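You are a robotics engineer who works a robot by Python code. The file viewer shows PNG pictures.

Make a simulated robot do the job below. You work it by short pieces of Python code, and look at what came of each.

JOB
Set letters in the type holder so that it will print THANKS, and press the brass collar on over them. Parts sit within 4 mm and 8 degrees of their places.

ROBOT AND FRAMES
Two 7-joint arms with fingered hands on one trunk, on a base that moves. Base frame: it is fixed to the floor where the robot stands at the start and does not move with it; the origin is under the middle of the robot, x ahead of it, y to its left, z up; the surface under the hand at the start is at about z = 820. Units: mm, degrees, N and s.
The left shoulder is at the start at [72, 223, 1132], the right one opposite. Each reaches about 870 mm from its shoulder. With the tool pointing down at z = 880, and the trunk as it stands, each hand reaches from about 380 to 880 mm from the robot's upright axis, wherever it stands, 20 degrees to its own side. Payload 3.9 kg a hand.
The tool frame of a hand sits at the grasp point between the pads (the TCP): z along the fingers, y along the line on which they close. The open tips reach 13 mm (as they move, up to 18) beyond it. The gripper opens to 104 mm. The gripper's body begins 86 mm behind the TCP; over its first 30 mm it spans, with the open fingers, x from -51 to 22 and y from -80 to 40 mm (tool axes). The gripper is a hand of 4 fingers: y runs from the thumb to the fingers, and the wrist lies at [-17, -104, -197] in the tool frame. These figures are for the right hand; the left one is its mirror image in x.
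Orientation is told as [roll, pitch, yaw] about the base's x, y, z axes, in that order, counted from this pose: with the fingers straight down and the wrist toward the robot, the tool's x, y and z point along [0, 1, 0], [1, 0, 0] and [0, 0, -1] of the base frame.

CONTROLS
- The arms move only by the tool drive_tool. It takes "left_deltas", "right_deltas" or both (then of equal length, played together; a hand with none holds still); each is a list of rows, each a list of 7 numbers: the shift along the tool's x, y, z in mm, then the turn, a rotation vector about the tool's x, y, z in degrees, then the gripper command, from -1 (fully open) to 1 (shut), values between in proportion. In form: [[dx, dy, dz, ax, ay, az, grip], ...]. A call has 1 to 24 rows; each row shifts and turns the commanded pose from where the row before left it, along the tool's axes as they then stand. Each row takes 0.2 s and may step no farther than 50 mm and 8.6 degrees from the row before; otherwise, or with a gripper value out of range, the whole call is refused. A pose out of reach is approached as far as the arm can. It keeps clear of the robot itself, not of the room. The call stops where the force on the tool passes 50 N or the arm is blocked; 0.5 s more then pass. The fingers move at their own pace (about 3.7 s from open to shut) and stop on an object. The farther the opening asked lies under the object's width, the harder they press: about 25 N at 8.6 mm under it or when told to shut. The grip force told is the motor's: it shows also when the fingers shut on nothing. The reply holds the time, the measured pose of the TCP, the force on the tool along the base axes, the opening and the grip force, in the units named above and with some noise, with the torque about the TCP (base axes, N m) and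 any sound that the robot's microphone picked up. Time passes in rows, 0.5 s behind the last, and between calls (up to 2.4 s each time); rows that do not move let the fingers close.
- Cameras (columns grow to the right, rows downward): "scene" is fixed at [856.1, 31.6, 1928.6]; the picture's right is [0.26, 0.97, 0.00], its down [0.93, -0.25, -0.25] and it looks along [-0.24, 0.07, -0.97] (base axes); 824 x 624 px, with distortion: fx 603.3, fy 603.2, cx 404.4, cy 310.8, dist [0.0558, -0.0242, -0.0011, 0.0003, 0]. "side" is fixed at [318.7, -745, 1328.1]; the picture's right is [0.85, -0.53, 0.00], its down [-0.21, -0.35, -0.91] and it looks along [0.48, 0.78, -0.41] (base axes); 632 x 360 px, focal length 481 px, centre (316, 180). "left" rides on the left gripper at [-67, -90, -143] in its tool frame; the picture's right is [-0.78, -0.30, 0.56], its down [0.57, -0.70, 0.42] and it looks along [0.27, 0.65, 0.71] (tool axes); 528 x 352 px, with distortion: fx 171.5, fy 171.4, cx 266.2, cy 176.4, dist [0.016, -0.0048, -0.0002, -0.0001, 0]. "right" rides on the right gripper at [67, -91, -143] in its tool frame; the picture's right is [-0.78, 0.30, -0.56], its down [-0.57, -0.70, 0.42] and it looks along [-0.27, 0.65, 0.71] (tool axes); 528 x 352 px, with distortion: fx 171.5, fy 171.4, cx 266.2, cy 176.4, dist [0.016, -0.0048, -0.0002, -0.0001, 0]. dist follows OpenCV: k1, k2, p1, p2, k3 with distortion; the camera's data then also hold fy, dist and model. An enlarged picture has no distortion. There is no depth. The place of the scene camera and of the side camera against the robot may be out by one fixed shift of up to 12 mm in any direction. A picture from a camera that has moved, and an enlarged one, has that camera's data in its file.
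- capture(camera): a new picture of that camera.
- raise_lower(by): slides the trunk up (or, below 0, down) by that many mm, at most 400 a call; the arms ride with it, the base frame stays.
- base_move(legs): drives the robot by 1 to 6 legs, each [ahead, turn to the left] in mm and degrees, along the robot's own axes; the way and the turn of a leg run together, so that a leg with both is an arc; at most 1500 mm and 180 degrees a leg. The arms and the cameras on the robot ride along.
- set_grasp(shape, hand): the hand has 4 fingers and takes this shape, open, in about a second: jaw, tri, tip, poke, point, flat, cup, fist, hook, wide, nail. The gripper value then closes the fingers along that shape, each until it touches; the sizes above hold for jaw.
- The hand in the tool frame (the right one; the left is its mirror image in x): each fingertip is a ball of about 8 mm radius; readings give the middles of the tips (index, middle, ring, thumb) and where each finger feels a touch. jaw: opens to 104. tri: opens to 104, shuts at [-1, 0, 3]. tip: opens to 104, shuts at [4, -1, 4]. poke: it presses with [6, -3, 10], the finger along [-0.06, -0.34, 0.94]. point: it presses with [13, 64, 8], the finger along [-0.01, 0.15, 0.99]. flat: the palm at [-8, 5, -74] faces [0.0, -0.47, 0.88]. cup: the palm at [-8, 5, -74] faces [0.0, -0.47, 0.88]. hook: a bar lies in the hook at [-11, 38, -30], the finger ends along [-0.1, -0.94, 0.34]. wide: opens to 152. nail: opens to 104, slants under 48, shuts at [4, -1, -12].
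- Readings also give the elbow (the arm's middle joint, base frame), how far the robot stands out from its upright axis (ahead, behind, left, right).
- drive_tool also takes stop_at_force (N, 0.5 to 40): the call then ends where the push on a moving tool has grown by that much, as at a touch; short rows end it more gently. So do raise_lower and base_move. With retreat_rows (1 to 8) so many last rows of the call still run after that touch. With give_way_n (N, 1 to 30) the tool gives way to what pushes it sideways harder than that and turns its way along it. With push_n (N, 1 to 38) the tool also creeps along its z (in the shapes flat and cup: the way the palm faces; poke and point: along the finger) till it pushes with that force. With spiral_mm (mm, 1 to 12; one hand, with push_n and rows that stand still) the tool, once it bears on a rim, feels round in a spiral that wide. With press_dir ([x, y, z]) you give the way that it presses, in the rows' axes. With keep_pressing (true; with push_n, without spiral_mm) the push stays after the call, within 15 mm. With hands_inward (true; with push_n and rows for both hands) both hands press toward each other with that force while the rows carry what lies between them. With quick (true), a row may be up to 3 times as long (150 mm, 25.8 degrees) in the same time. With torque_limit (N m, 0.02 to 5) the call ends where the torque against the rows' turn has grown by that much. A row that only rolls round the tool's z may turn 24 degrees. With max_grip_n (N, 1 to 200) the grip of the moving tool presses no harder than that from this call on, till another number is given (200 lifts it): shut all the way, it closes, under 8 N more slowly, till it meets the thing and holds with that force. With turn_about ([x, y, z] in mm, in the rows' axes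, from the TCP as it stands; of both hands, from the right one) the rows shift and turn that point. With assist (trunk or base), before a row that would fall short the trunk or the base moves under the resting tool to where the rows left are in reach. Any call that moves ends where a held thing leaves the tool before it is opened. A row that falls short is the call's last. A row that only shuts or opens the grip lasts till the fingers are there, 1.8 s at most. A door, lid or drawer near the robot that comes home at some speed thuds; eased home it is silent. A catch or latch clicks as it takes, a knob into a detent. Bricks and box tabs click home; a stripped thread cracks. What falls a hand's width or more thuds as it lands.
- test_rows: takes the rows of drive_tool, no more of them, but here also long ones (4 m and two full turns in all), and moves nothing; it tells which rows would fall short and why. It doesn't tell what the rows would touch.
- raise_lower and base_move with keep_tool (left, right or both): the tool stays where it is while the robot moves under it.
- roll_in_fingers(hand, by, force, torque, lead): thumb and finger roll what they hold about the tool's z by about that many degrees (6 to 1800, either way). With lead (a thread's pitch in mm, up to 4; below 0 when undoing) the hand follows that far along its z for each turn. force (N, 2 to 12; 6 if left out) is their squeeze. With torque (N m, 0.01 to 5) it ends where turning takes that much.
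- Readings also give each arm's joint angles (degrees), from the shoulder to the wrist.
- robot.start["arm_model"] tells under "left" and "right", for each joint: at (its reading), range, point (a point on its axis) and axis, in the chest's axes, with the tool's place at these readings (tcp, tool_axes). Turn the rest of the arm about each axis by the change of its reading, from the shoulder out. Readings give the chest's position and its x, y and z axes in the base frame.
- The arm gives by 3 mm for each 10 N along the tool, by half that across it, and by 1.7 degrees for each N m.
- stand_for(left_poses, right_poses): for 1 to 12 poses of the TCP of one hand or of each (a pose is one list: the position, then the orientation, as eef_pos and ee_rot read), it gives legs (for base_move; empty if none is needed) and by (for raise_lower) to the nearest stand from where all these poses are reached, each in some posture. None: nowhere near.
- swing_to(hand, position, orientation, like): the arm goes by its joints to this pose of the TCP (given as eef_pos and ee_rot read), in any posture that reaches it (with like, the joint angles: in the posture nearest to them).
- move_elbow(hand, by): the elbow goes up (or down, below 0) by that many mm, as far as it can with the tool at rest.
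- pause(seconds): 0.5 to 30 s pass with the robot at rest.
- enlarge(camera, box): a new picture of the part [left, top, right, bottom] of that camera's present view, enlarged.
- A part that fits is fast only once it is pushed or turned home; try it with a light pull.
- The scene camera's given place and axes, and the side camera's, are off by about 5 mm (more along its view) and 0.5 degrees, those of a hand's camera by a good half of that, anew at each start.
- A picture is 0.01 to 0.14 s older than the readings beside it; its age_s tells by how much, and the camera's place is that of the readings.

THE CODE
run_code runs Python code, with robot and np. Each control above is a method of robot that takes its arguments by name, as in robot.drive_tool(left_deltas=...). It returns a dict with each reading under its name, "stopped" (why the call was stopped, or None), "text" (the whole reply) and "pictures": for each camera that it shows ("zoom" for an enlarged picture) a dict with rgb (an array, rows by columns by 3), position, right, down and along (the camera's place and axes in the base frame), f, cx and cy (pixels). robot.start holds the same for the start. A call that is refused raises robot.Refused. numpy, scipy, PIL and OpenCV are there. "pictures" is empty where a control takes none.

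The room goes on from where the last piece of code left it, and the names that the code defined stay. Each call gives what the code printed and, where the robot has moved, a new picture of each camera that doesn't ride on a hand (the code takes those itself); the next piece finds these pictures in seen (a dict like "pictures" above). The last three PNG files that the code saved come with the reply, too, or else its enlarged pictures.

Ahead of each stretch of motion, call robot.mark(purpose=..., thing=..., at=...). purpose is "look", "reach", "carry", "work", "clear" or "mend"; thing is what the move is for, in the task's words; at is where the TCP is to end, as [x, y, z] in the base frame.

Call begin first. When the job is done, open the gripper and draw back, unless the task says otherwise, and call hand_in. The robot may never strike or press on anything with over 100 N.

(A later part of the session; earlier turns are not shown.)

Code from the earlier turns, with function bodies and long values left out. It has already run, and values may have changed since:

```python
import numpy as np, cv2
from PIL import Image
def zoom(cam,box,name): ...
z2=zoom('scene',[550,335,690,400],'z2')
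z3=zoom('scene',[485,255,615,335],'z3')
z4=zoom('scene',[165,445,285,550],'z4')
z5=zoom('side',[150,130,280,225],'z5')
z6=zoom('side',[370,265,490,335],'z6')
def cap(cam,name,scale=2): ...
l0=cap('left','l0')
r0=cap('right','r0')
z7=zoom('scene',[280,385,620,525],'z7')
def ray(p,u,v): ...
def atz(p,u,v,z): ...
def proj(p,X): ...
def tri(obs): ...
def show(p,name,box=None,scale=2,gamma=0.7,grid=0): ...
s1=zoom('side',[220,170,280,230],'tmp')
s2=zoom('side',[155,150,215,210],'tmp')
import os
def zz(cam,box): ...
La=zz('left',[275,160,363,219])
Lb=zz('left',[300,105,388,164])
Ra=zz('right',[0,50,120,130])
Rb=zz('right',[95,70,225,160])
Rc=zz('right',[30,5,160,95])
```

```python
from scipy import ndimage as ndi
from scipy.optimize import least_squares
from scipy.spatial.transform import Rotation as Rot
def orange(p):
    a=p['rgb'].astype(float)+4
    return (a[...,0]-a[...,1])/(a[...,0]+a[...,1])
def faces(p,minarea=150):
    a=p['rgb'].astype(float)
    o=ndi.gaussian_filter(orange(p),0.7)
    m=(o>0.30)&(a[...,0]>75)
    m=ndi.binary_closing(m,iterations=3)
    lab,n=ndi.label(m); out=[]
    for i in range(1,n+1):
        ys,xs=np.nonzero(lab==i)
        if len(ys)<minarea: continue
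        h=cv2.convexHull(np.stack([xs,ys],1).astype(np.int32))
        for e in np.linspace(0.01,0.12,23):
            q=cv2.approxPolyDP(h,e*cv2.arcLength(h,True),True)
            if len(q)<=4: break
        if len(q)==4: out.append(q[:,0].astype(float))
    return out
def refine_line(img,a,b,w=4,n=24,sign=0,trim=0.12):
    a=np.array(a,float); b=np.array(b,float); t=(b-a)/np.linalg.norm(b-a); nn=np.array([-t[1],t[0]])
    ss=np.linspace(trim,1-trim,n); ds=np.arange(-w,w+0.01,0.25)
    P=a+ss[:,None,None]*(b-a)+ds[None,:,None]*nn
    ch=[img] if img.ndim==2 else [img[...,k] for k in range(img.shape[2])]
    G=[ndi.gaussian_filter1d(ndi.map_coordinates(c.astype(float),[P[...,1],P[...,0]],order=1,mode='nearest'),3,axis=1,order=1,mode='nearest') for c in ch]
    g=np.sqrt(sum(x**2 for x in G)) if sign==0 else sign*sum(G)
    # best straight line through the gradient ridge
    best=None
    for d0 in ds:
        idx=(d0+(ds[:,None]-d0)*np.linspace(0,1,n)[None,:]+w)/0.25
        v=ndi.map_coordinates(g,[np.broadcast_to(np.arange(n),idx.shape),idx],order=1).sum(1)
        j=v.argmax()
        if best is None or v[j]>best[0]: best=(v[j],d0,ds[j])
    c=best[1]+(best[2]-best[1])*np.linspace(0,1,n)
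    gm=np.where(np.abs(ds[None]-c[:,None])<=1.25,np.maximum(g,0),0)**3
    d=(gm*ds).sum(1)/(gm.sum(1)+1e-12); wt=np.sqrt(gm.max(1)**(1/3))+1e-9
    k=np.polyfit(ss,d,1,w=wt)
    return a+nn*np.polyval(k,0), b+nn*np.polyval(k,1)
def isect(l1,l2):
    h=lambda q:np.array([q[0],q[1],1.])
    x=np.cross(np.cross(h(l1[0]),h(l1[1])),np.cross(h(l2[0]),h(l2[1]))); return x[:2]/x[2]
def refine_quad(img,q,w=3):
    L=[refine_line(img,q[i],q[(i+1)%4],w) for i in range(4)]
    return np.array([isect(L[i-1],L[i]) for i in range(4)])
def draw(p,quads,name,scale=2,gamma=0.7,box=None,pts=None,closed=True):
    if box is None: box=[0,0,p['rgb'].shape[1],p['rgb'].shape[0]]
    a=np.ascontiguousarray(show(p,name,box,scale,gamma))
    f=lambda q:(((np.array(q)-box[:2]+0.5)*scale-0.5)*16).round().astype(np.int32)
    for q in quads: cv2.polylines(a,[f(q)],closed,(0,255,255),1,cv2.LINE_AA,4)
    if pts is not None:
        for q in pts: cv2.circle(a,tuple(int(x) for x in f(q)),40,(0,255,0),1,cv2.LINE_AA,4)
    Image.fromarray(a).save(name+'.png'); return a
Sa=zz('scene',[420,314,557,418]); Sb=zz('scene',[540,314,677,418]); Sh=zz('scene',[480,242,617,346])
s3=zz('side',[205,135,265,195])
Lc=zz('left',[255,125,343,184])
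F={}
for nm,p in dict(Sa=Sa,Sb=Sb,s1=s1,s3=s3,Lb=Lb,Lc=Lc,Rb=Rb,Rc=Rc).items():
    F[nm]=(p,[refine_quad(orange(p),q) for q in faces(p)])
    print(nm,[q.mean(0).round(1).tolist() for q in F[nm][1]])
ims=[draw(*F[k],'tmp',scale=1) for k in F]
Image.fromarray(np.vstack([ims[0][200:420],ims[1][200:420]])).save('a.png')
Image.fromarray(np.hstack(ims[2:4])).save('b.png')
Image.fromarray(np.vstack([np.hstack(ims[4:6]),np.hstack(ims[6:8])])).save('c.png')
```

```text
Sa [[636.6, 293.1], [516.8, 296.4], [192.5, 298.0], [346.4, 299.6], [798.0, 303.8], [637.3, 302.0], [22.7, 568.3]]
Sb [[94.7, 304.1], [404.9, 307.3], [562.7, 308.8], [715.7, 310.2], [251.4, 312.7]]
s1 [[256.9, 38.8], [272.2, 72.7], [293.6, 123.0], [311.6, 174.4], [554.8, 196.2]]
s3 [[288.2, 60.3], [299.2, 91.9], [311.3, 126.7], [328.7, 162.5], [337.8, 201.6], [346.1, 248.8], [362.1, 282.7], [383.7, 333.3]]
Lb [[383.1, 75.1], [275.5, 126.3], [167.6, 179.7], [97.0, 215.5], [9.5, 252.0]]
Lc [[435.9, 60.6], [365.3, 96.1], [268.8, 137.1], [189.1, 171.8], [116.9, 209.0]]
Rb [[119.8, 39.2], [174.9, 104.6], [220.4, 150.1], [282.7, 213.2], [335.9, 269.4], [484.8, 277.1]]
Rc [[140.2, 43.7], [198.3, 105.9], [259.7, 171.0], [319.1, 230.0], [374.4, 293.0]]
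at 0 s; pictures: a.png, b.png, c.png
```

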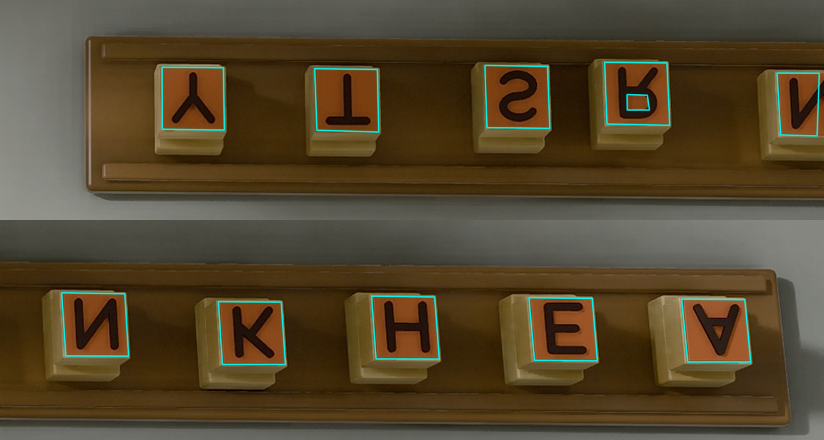

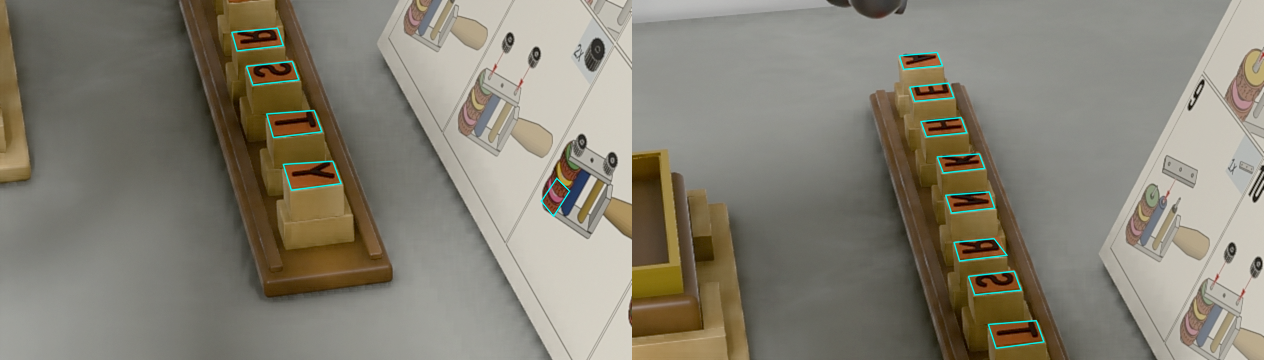

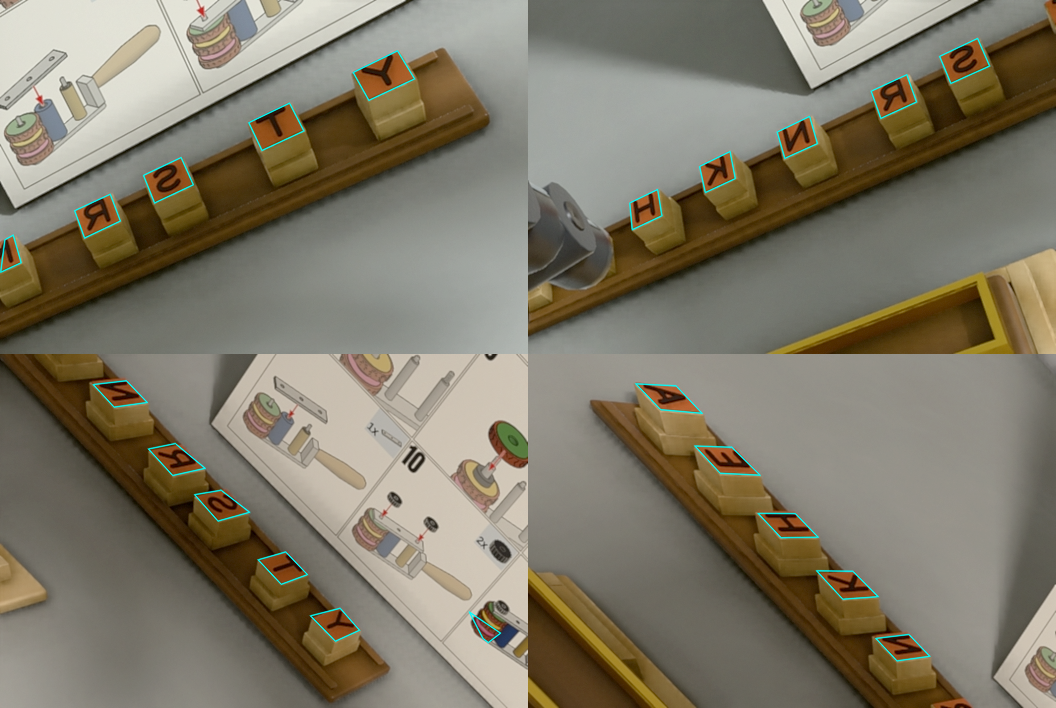

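```python
def qc(q): return isect((q[0],q[2]),(q[1],q[3]))
names={'Sa':'RSYT','Sb':'NHEAK','s1':'RSTY','s3':'AEHKN_ST','Lb':'YTSR','Lc':'SRNKH','Rb':'NRSTY','Rc':'_EHKN'}
camof={'S':'scene','s':'side','L':'left','R':'right'}
OBS=[]
for k,s in names.items():
    p,qs=F[k]
    for ch,q in zip(s,qs):
        if ch!='_': OBS.append((camof[k[0]],p,ch,qc(q)))
d3=lambda u,v:((u+.5)/3-.5+140,(v+.5)/3-.5); d2=lambda u,v:((u+.5)/2-.5,(v+.5)/2-.5)
hq=refine_quad(z3['rgb'],np.array([(200,208),(204,324),(661,327),(654,211)],float),2); print(hq)
for n,uv in zip(['h0','h1','h2','h3'],hq): OBS.append(('scene',z3,n,uv))
for n,uv in zip(['h0','h1','h2','h3'],[(356,556),(627,526),(585,177),(342,203)]): OBS.append(('side',s2,n,d3(*uv)))
for n,uv in zip(['h0','h1','h2','h3'],[(718,265),(670,124),(121,332),(141,467)]): OBS.append(('left',La,n,d2(*uv)))
for n,uv in zip(['h0','h1','h2'],[(460,578),(686,533),(204,43)]): OBS.append(('right',Ra,n,d2(*uv)))
cq=refine_quad(z4['rgb'],np.array([(386,60),(516,85),(396,565),(262,537)],float),2); print(cq)
for i,uv in enumerate(cq): OBS.append(('scene',z4,'c%d'%i,uv))
for i,uv in enumerate([(107,217),(77,140),(478,115),(523,191)]): OBS.append(('side',z6,'c%d'%i,uv))
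# table level points
OBS.append(('side',z6,'cb0',(104,249))); OBS.append(('side',z6,'cb3',(520,221)))
OBS+= [('side',s2,'t0',d3(222,971)),('left',La,'t0',d2(943,402))]
OBS+= [('side',s2,'t1',d3(842,897)),('scene',z3,'t1',(90,440))]
OBS+= [('side',s1,'t2',d3(378,892)),('left',Lb,'t2',d2(980,251))]
# card top corners
OBS+= [('scene',z7,'k0',(784,387)),('left',l0,'k0',d2(505,94)),('side',robot.start['pictures']['side'],'k0',(313,75))]
OBS+= [('scene',z7,'k1',(21,413)),('right',r0,'k1',d2(680,246)),('side',robot.start['pictures']['side'],'k1',(391,122))]
def corr(p,d):
    R=Rot.from_rotvec(np.radians(d[3:6])).as_matrix(); q=dict(p)
    q['position']=np.array(p['position'])+d[:3]
    for k in('right','down','along'): q[k]=R@np.array(p[k])
    return q
LET='YTSRNKHEA'; cams=['scene','side','left','right']
def rect(c,yaw,a,b,z):
    w=np.array([np.cos(np.radians(yaw)),np.sin(np.radians(yaw))]); u=np.array([-w[1],w[0]])
    return np.array([[*(np.array(c[:2])+sw*a/2*w+su*b/2*u),z] for sw,su in[(-1,-1),(1,-1),(1,1),(-1,1)]])
def unpack(x):
    D={c:x[6*i:6*i+6] for i,c in enumerate(cams)}; sh=x[24:27]; P={}
    for i,ch in enumerate(LET): P[ch]=np.array([x[28+2*i],x[29+2*i],x[27]])
    h=x[46:52]; c=x[52:58]; zt=x[58]
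    for i,X in enumerate(rect(h[:2],h[2],h[3],h[4],h[5])): P['h%d'%i]=X
    for i,X in zip([0,3,2,1],rect(c[:2],c[2],c[3],c[4],c[5])): P['c%d'%i]=X; P['cb%d'%i]=np.array([*X[:2],zt])
    for i in range(3): P['t%d'%i]=np.array([x[59+2*i],x[60+2*i],zt])
    P['k0']=x[65:68]; P['k1']=x[68:71]
    return D,sh,P
def res(x):
    D,sh,P=unpack(x); r=[]
    for c,p,n,uv in OBS: r+=list((proj(corr(p,D[c]),P[n])[0]-uv)/(2.0 if n[0] in 'tk' else 0.7))
    for c in cams:
        if c in('scene','side'): r+=list((D[c][:3]-sh)/3.5)+list(D[c][3:]/0.3)
        else: r+=list(D[c][:3]/1.8)+list(D[c][3:]/0.18)
    r+=list(sh/5)
    return np.array(r)
x0=np.zeros(71); x0[27]=848
for i,ch in enumerate(LET):
    o=[o for o in OBS if o[2]==ch][0]; x0[28+2*i:30+2*i]=atz(o[1],*o[3],848)[:2]
x0[46:52]=[619,378,-16,35,130,860]; x0[52:58]=[820,-287,-26,136,40,825]; x0[58]=815
for i in range(3): x0[59+2*i:61+2*i]=tri([(o[1],*o[3]) for o in OBS if o[2]=='t%d'%i])[0][:2]
for i in range(2): x0[65+3*i:68+3*i]=tri([(o[1],*o[3]) for o in OBS if o[2]=='k%d'%i])[0]
sol=least_squares(res,x0,loss='soft_l1'); D,sh,P=unpack(sol.x)
print('rms',np.sqrt(np.mean(sol.fun**2)),D,sh); print('holder',sol.x[46:52],'collar',sol.x[52:58],'table',sol.x[58])
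for k in P: print(k,P[k])
sd=np.sqrt(np.diag(np.linalg.inv(sol.jac.T@sol.jac))); print(sd[46:59])
print([(o[0],o[2],sol.fun[2*i:2*i+2].round(1).tolist()) for i,o in enumerate(OBS) if np.abs(sol.fun[2*i:2*i+2]).max()>1.5])
```

```text
[[199.24 207.22]
 [203.69 323.01]
 [660.07 326.84]
 [652.49 210.59]]
[[385.1   59.01]
 [515.78  85.23]
 [394.86 564.7 ]
 [260.86 536.67]]
rms 0.7896128402556978 {'scene': array([-8.63, -6.52,  0.07, -0.16,  0.3 ,  0.18]), 'side': array([-7.54, -8.7 ,  3.09, -0.13, -0.11,  0.37]), 'left': array([ 0.81, -0.17, -0.13, -0.08, -0.  , -0.02]), 'right': array([-0.21,  0.74, -0.02,  0.16,  0.03, -0.08])} [-7.01 -6.46  1.21]
holder [604.64 366.68 -15.56  34.9  130.57 863.92] collar [ 806.82 -296.26  -25.76  135.37   39.7   830.19] table 818.3155999293915
Y [690.37 151.12 851.62]
T [702.7  195.58 851.62]
S [714.78 245.16 851.62]
R [723.23 279.98 851.62]
N [739.97 328.76 851.62]
K [754.32 373.34 851.62]
H [764.66 417.88 851.62]
E [777.15 463.37 851.62]
A [789.47 507.   851.62]
h0 [570.32 308.47 863.92]
h1 [603.93 299.1  863.92]
h2 [638.96 424.89 863.92]
h3 [605.34 434.25 863.92]
c0 [ 737.23 -284.72  830.19]
cb0 [ 737.23 -284.72  818.32]
c3 [ 859.15 -343.55  830.19]
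cb3 [ 859.15 -343.55  818.32]
c2 [ 876.4  -307.8   830.19]
cb2 [ 876.4  -307.8   818.32]
c1 [ 754.49 -248.96  830.19]
cb1 [ 754.49 -248.96  818.32]
t0 [541.86 288.83 818.32]
t1 [618.84 267.52 818.32]
t2 [659.28 128.37 818.32]
k0 [ 934.59  273.13 1084.21]
k1 [ 839.51 -136.35 1085.01]
[1.93 1.87 0.14 0.23 0.69 2.48 2.76 2.74 0.17 0.64 0.27 2.7  2.72]
[('right', 'N', [-0.9, -1.8]), ('right', 'R', [3.9, 2.6]), ('right', 'S', [2.4, 2.7]), ('right', 'Y', [-2.0, -0.2]), ('right', 'E', [1.9, 0.5]), ('right', 'N', [-0.9, -1.6]), ('side', 'c3', [2.4, 0.2]), ('side', 'cb0', [-0.2, -1.6])]
at 0 s; pictures: none, as the robot has not moved
```

```python
def onplane(p,uv,X0,n):
    o,d=ray(p,*uv); return o+d*((X0-o)@n)/(d@n)
YAW=-15.5
W=np.array([np.cos(np.radians(YAW)),np.sin(np.radians(YAW)),0]); U=np.array([-W[1],W[0],0]); Z=np.array([0,0,1.])
wuz=lambda X,O: np.array([(X-O)@W,(X-O)@U,(X-O)[2]])
ps=corr(s1,D['side'])
for n,uv in dict(neck_top_near=(449,572),neck_top_far=(609,556),neck_bot_near=(455,662),neck_bot_far=(613,645),sh_near=(430,668),sh_far=(640,643),bot_near=(437,749),bot_far=(642,723)).items():
    print(n,wuz(onplane(ps,d3(*uv),P['Y']-10*U,U),P['Y']))
H0=np.array([*sol.x[46:48],sol.x[51]])
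ps=corr(s2,D['side'])
for n,uv in dict(a=(364,637),b=(633,607),c=(356,556),d=(627,526),cradle=(272,795),crb=(280,870)).items():
    print(n,wuz(onplane(ps,d3(*uv),H0-65.3*U,U),H0))
for n,uv in dict(floor_n=(382,286),floor_f=(566,268)).items():
    print(n,wuz(onplane(ps,d3(*uv),H0+60.5*U,U),H0))
pl=corr(La,D['left'])
for uv in [(660,143),(695,258),(158,446),(137,338)]: print('inner',wuz(atz(pl,*d2(*uv),H0[2]),H0))
pz=corr(z3,D['scene'])
for uv in [(213,220),(216,311),(647,315),(641,222)]: print('inner',wuz(atz(pz,*uv,H0[2]),H0))
pz=corr(z4,D['scene']); ci=refine_quad(z4['rgb'],np.array([(409,85),(483,99),(371,538),(296,522)],float),2)
ci3=np.array([atz(pz,*uv,830.2) for uv in ci]); print(ci3,[np.linalg.norm(ci3[i]-ci3[i-1]) for i in range(4)],ci3.mean(0))
for k in ('Sa','Sb'):
    p,qs=F[k]
    for ch,q in zip(names[k],qs):
        Q=np.array([wuz(atz(corr(p,D['scene']),*uv,851.6),P[ch]) for uv in q])[:,:2]
        e=Q-np.roll(Q,1,0); print(ch,np.linalg.norm(e,axis=1),((np.degrees(np.arctan2(e[:,1],e[:,0]))+45)%90-45))
show(La,'a',[280,40,440,200],6); show(z3,'b',[560,180,720,400],5); show(z6,'c',[50,90,550,270],2)
```

```text
neck_top_near [-10.5  -10.    -0.48]
neck_top_far [  9.39 -10.    -0.94]
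neck_bot_near [-10.46 -10.   -12.98]
neck_bot_far [  9.27 -10.   -13.33]
sh_near [-13.59 -10.   -13.38]
sh_far [ 12.66 -10.   -13.51]
bot_near [-13.38 -10.   -24.75]
bot_far [ 12.37 -10.   -24.73]
a [-17.79 -65.3  -11.74]
b [ 16.9  -65.3  -11.61]
c [-17.5  -65.3   -0.02]
d [ 17.31 -65.3    0.16]
cradle [-32.01 -65.3  -33.11]
crb [-32.27 -65.3  -44.19]
floor_n [-13.06  60.5  -11.82]
floor_f [ 12.93  60.5  -11.84]
inner [ 13.74 -62.3    0.  ]
inner [-14.14 -61.44   0.  ]
inner [-13.95  60.4    0.  ]
inner [14.47 61.22  0.  ]
inner [-13.61 -61.4   -0.  ]
inner [ 13.74 -61.6   -0.  ]
inner [13.96 61.83 -0.  ]
inner [-13.97  61.97  -0.  ]
[[ 746.11 -279.23  830.2 ]
 [ 755.88 -259.18  830.2 ]
 [ 867.52 -313.32  830.2 ]
 [ 857.7  -333.34  830.2 ]] [np.float64(124.02308165443331), np.float64(22.30067699500651), np.float64(124.07490117417001), np.float64(22.295438143103663)] [ 806.8  -296.27  830.2 ]
R [18.85 18.72 18.68 18.68] [ 0.05 -0.64 -0.09 -0.09]
S [18.69 18.75 18.83 18.74] [ 0.11 -0.17  0.08 -0.61]
Y [18.82 18.54 18.76 18.38] [ 0.18 -0.33 -0.31 -0.16]
T [18.9  18.45 18.6  18.76] [-0.03 -1.23  0.92 -0.29]
N [18.76 18.67 19.01 18.82] [ 0.24  0.21  0.69 -0.55]
H [18.68 18.77 18.89 18.79] [-0.22  0.34 -0.15 -0.29]
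E [18.74 18.67 18.84 18.89] [-0.41 -0.01  0.24 -0.34]
A [18.73 18.68 18.85 18.83] [-0.36  0.43  0.11  0.05]
K [18.77 18.75 18.87 18.73] [ 0.01  0.41 -0.05  0.11]
at 0 s; pictures: a.png, b.png, c.png
```

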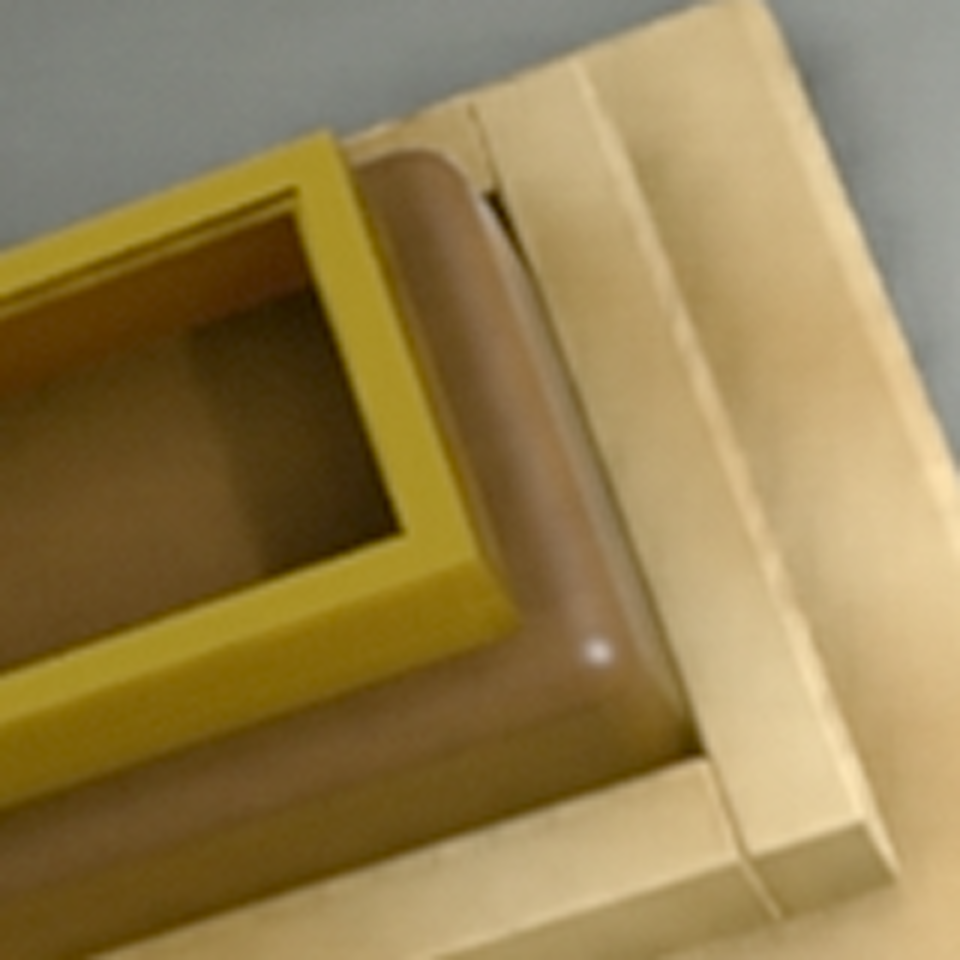

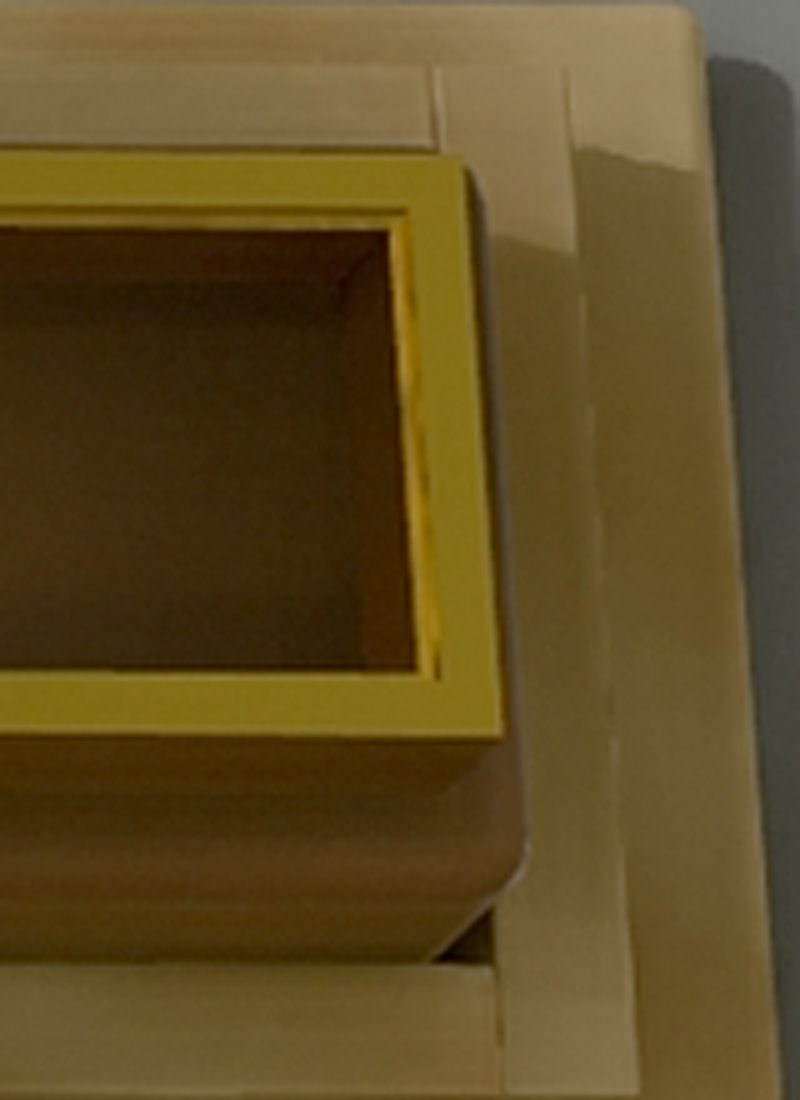

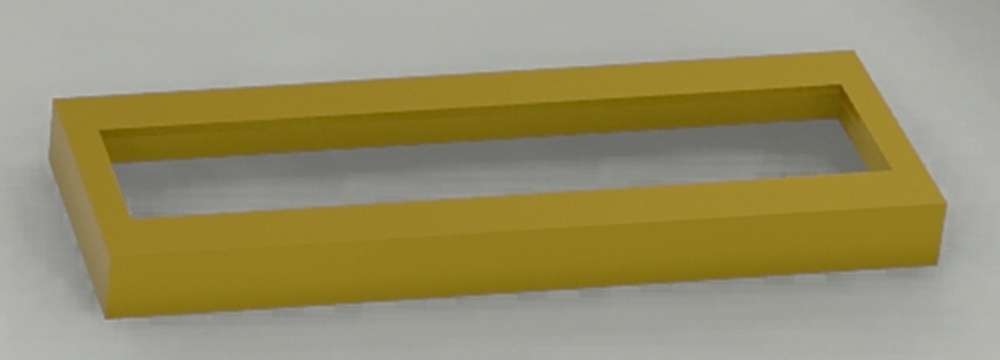

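```python
sc=corr(robot.start['pictures']['scene'],D['scene'])
for uv in [(20,238),(400,240),(744,243),(792,578)]: X=atz(sc,*uv,819); print('edge',X,X@W,X@U)
for uv,z in [((404,220),250),((377,227),300),((360,55),1200),((215,85),1200),((345,170),300)]: print(uv,atz(sc,*uv,z))
print('card bottom',[ (X@W,X@U) for X in (atz(sc,551,397,822),atz(sc,318,404,822))])
Lp=[[*P[c][:2],z,0,0,YAW] for c in 'TA' for z in (850,900)]+[[*(H0+s*50*U)[:2],z,0,0,YAW] for s in(-1,1) for z in (875,910)]
Rp=[[806.8,-296.3,830,0,0,64.2],[806.8,-296.3,930,0,0,64.2]]
Rh=[[*H0[:2],868,0,0,YAW],[*H0[:2],920,0,0,YAW]]
f=lambda L:[[float(x) for x in r] for r in L]
print(robot.stand_for(left_poses=f(Lp))['text'])
print(robot.stand_for(left_poses=f(Lp),right_poses=f(Rp))['text'])
print(robot.stand_for(left_poses=f(Lp),right_poses=f(Rp+Rh))['text'])
print(robot.stand_for(right_poses=f(Rp+Rh))['text'])
```

```text
edge [ 232.27 -583.78  819.  ] 379.8316414368752 -500.4802120022348
edge [424.15 124.88 819.  ] 375.3556124191519 233.68414748911798
edge [604.62 761.51 819.  ] 379.1214176159598 895.3940569830849
edge [1177.12  599.87  819.  ] 974.0028970859075 892.6252448298443
(404, 220) [148.68 203.94 250.  ]
(377, 227) [170.2  117.57 300.  ]
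(360, 55) [ 291.07  107.06 1200.  ]
(215, 85) [ 286.39  -96.05 1200.  ]
(345, 170) [-29.27  70.82 300.  ]
card bottom [(np.float64(679.6318266410337), np.float64(511.7499544240041)), (np.float64(696.2632381527175), np.float64(87.94912120484427))]
legs: [[0.0, 45.0], [212.1, 0.0], [0.0, -45.0]]
by: 0.0
legs: [[225.0, 0.0]]
by: 0.0
legs: [[0.0, 18.4], [237.2, 0.0], [0.0, -3.4]]
by: 0.0
legs: [[0.0, 18.4], [237.2, 0.0], [0.0, -3.4]]
by: 0.0
at 0 s; pictures: scene, side
```

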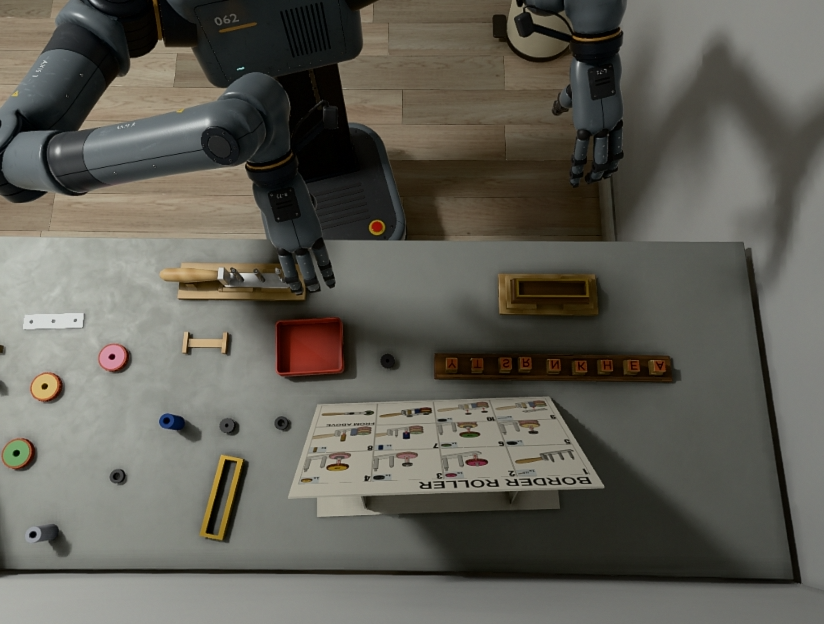

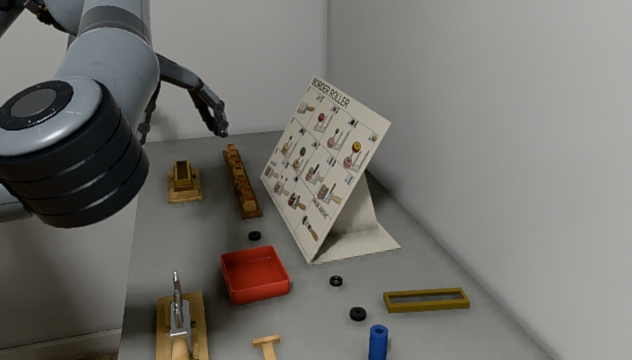

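```python
R0=np.array([[0,1,0],[1,0,0],[0,0,-1.]]).T
def Rof(rpy): return Rot.from_euler('xyz',rpy,degrees=True).as_matrix()@R0
def delta(p0,Ra,p1,Rb,g):
    return [float(x) for x in [*(Ra.T@(np.array(p1)-p0)),*np.degrees(Rot.from_matrix(Ra.T@Rb).as_rotvec()),g]]
def test(hand,p0,r0,poses):
    rows=[];p=np.array(p0,float);R=Rof(r0)
    for q,r in poses:
        rows.append(delta(p,R,q,Rof(r),-1)); p=np.array(q,float);R=Rof(r)
    return robot.test_rows(**{hand+'_deltas':rows})['text']
st=robot.start
for bx in (120,150,180):
    b=np.array([bx,0,0.]); o=[0,0,YAW]
    print(bx,'L',test('left',st['left_eef_pos'],st['left_ee_rot'],[(P['T']-b+40*Z,o),(P['T']-b,o),(H0-50*U-b+50*Z,o),(H0-50*U-b+10*Z,o),(P['A']-b+50*Z,o),(P['A']-b,o),(H0+50*U-b+10*Z,o)]))
    print(bx,'Rkeep',test('right',st['right_eef_pos'],st['right_ee_rot'],[(np.array(st['right_eef_pos'])-b,[0,0,0])]))
    print(bx,'Rcollar',test('right',st['right_eef_pos'],st['right_ee_rot'],[(np.array([807,-296,900])-b,[0,0,64]),(np.array([807,-296,830])-b,[0,0,64])]))
```

```text
120 L every row is in reach
left fingertips at the last pose, as now bent (base frame): [[552.0, 389.0, 871.0], [559.0, 410.0, 871.0], [566.0, 434.0, 875.0], [441.0, 432.0, 874.0]]
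120 Rkeep every row is in reach
right fingertips at the last pose, as now bent (base frame): [[444.0, -13.0, 1089.0], [445.0, -36.0, 1088.0], [444.0, -60.0, 1092.0], [325.0, -25.0, 1091.0]]
120 Rcollar right hand would fall short: row 1, 2 (row 1: joint 7 at its end (1 is at the shoulder); short by 197.0 mm and 33.0 degrees; another posture of the arm reaches the last pose; with assist the robot looks for a place from which the rows are in reach)
right fingertips at the last pose, as now bent (base frame): [[702.0, -238.0, 827.0], [723.0, -247.0, 826.0], [744.0, -259.0, 830.0], [660.0, -350.0, 830.0]]
150 L every row is in reach
left fingertips at the last pose, as now bent (base frame): [[522.0, 388.0, 871.0], [529.0, 410.0, 871.0], [536.0, 433.0, 875.0], [411.0, 432.0, 874.0]]
150 Rkeep every row is in reach
right fingertips at the last pose, as now bent (base frame): [[414.0, -13.0, 1089.0], [415.0, -36.0, 1088.0], [414.0, -60.0, 1092.0], [295.0, -25.0, 1091.0]]
150 Rcollar right hand would fall short: row 1, 2 (row 1: joint 7 at its end (1 is at the shoulder); short by 187.0 mm and 33.0 degrees; another posture of the arm reaches the last pose; with assist the robot looks for a place from which the rows are in reach)
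right fingertips at the last pose, as now bent (base frame): [[672.0, -238.0, 827.0], [693.0, -247.0, 826.0], [714.0, -259.0, 830.0], [630.0, -350.0, 830.0]]
180 L every row is in reach
left fingertips at the last pose, as now bent (base frame): [[492.0, 388.0, 872.0], [499.0, 410.0, 871.0], [506.0, 433.0, 875.0], [381.0, 432.0, 874.0]]
180 Rkeep every row is in reach
right fingertips at the last pose, as now bent (base frame): [[384.0, -13.0, 1089.0], [385.0, -36.0, 1088.0], [384.0, -60.0, 1092.0], [265.0, -25.0, 1091.0]]
180 Rcollar right hand would fall short: row 1, 2 (row 1: joint 7 at its end (1 is at the shoulder); short by 177.0 mm and 32.0 degrees; another posture of the arm reaches the last pose; with assist the robot looks for a place from which the rows are in reach)
right fingertips at the last pose, as now bent (base frame): [[642.0, -238.0, 828.0], [663.0, -247.0, 827.0], [684.0, -259.0, 830.0], [600.0, -350.0, 830.0]]
at 0 s; pictures: scene, side
```

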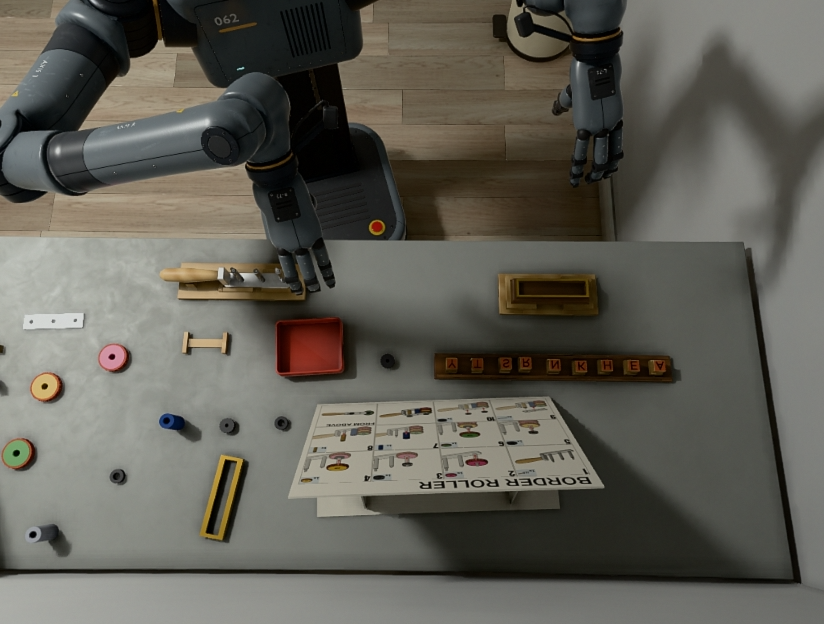

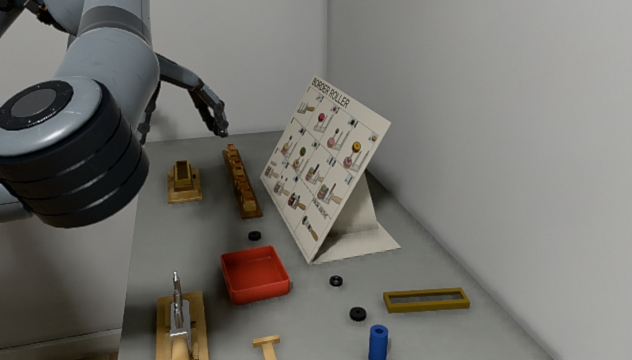

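```python
def tips(r,hand):
    R=Rof(r[hand+'_ee_rot']); return np.array(r[hand+'_eef_pos'])+np.array(r[hand+'_fingertips'])@R.T
def ball(p,X,rad=8):
    d=X-np.array(p['position']); d/=np.linalg.norm(d); a=np.cross(d,[0.3,0.5,0.8]); a/=np.linalg.norm(a); b=np.cross(d,a)
    t=np.linspace(0,2*np.pi,40,endpoint=False)
    return proj(p,X+rad*(np.cos(t)[:,None]*a+np.sin(t)[:,None]*b))
T0=tips(st,'left')
Lt=zz('left',[245,235,333,294]); Li=zz('left',[205,135,293,194]); St=zz('scene',[525,90,662,194]); Sd=zz('side',[132,92,237,152])
a=draw(Lt,[ball(Lt,X) for X in T0],'a',scale=1.5); b=draw(Li,[ball(Li,X) for X in T0],'a',scale=1.5)
Image.fromarray(np.vstack([a,b])).save('a.png')
draw(St,[ball(corr(St,D['scene']),X) for X in T0],'b',scale=1.3,gamma=0.5)
draw(Sd,[ball(corr(Sd,D['side']),X) for X in T0],'c',scale=2,gamma=0.5);
```

```text
at 0 s; pictures: a.png, b.png, c.png
```

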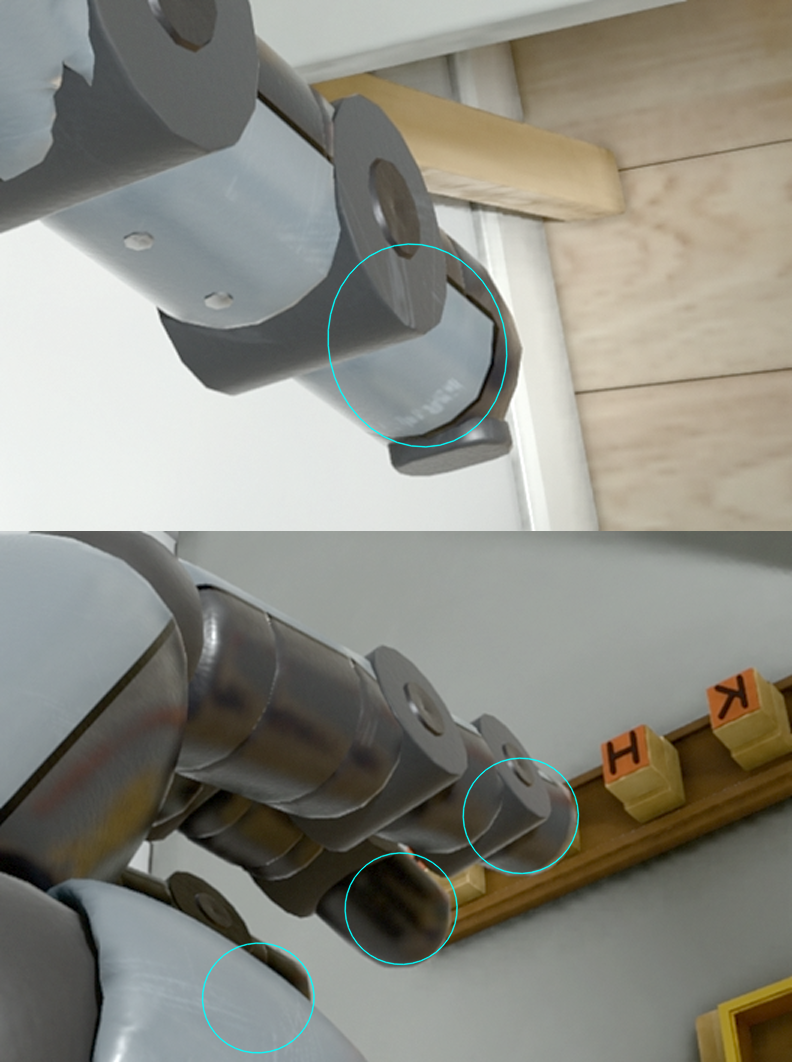

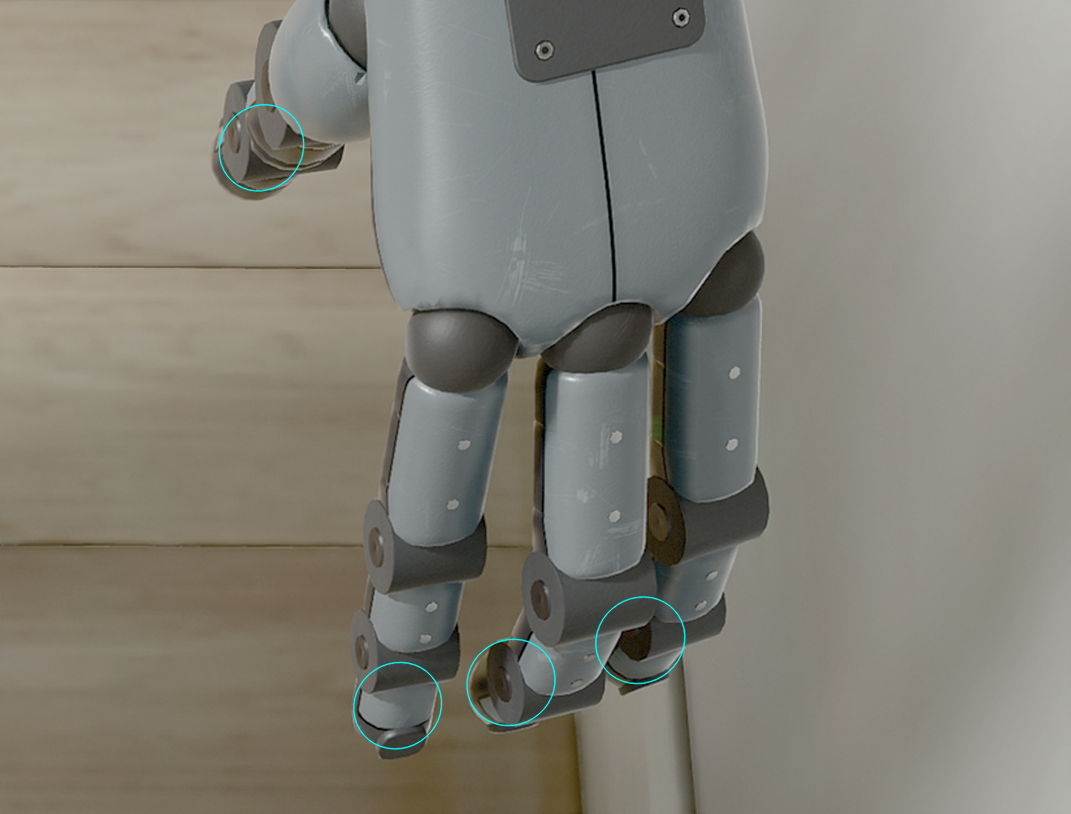

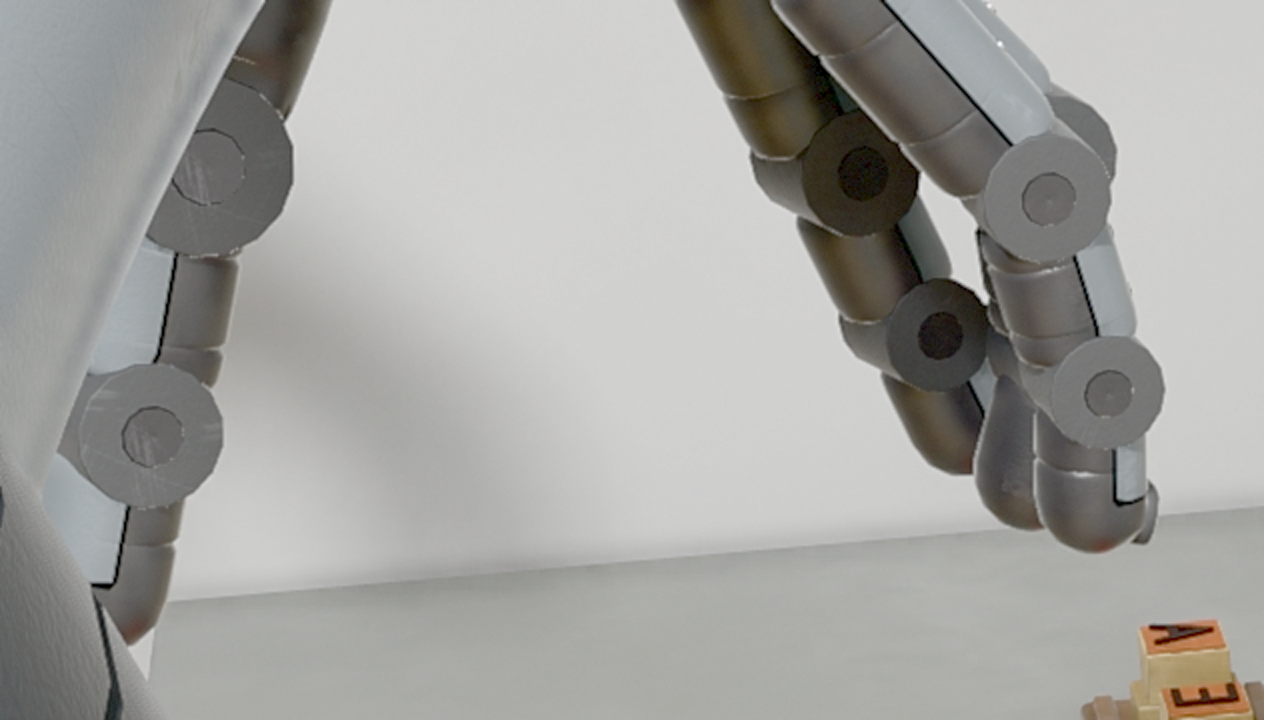

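```python
draw(Sd,[ball(corr(Sd,D['side']),X) for X in tips(st,'right')],'c',scale=2,gamma=0.5)
def brief(r,hand='left'):
    print('t',r['clock'],'stopped:',r['stopped'],{k[len(hand)+1:]:v for k,v in r.items() if k.startswith(hand+'_')})
    ex={k:v for k,v in r.items() if k not in st and not k.startswith(('left_','right_'))}
    if ex: print('   ',ex)
fl=lambda v:[float(x) for x in v]
robot.mark(purpose='reach',thing='letter T',at=fl(P['T']))
r=robot.base_move(legs=[[160,0]],keep_tool='right'); print(r['text'])
r=robot.set_grasp(shape='tip',hand='left'); brief(r)
l1=cap('left','l1'); r1=cap('right','r1')
```

```text
clock: 3.7
left_eef_pos: [609.2, 385.0, 1111.2]
left_ee_rot: [-0.1, -0.1, -0.2]
left_contact_force: [-0.2, 0.0, -0.3]
left_wrist_torque: [-0.01, 0.02, 0.03]
left_width: 103.7
left_finger_force: 0.0
left_shape: jaw
left_fingertips: [[-12.2, 59.7, 2.9], [10.5, 60.3, 3.8], [35.4, 59.8, 0.2], [0.5, -59.8, 1.5]]
left_joint angles: [6.0, 72.5, 32.1, 130.6, 77.5, -99.9, 31.7]
left_elbow: [270.8, 502.7, 1063.7]
right_eef_pos: [500.0, -25.2, 1091.3]
right_ee_rot: [0.1, -0.1, -0.1]
right_contact_force: [0.2, -0.2, -0.5]
right_wrist_torque: [0.04, 0.01, 0.0]
right_width: 103.5
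right_finger_force: 0.0
right_shape: jaw
right_fingertips: [[11.9, 59.8, 3.1], [-11.5, 60.2, 4.0], [-35.6, 60.0, 0.1], [-0.2, -60.3, 0.6]]
right_joint angles: [91.5, 56.1, -46.0, 131.5, -97.9, 108.1, -89.7]
right_elbow: [484.6, -366.9, 1228.2]
trunk travel left (down, up): [-585.0, 355.0]
robot x, y, heading: [155.6, 0.1, -0.1]
stands out: [530.0, 235.0, 578.0, 438.0]
chest position: [154.7, -0.8, 1132.8]
chest axes: [[1.0, -0.0014, 0.0002], [0.0014, 1.0, -0.0001], [-0.0002, 0.0001, 1.0]]
t 4.6 stopped: None {'eef_pos': [609.4, 385.0, 1111.0], 'ee_rot': [-0.1, -0.1, -0.1], 'contact_force': [-0.3, 0.3, -0.7], 'wrist_torque': [0.01, -0.01, -0.01], 'width': 98.2, 'finger_force': 0.2, 'shape': 'tip', 'fingertips': [[-11.8, 58.1, 2.5], [11.3, -3.4, -43.5], [30.4, -6.8, -50.7], [0.5, -59.8, 1.5]], 'joint angles': [6.0, 72.5, 32.2, 130.6, 77.5, -99.9, 31.7], 'elbow': [270.8, 502.7, 1063.7]}
at 5 s; pictures: scene, side, c.png, l1.png, r1.png
```

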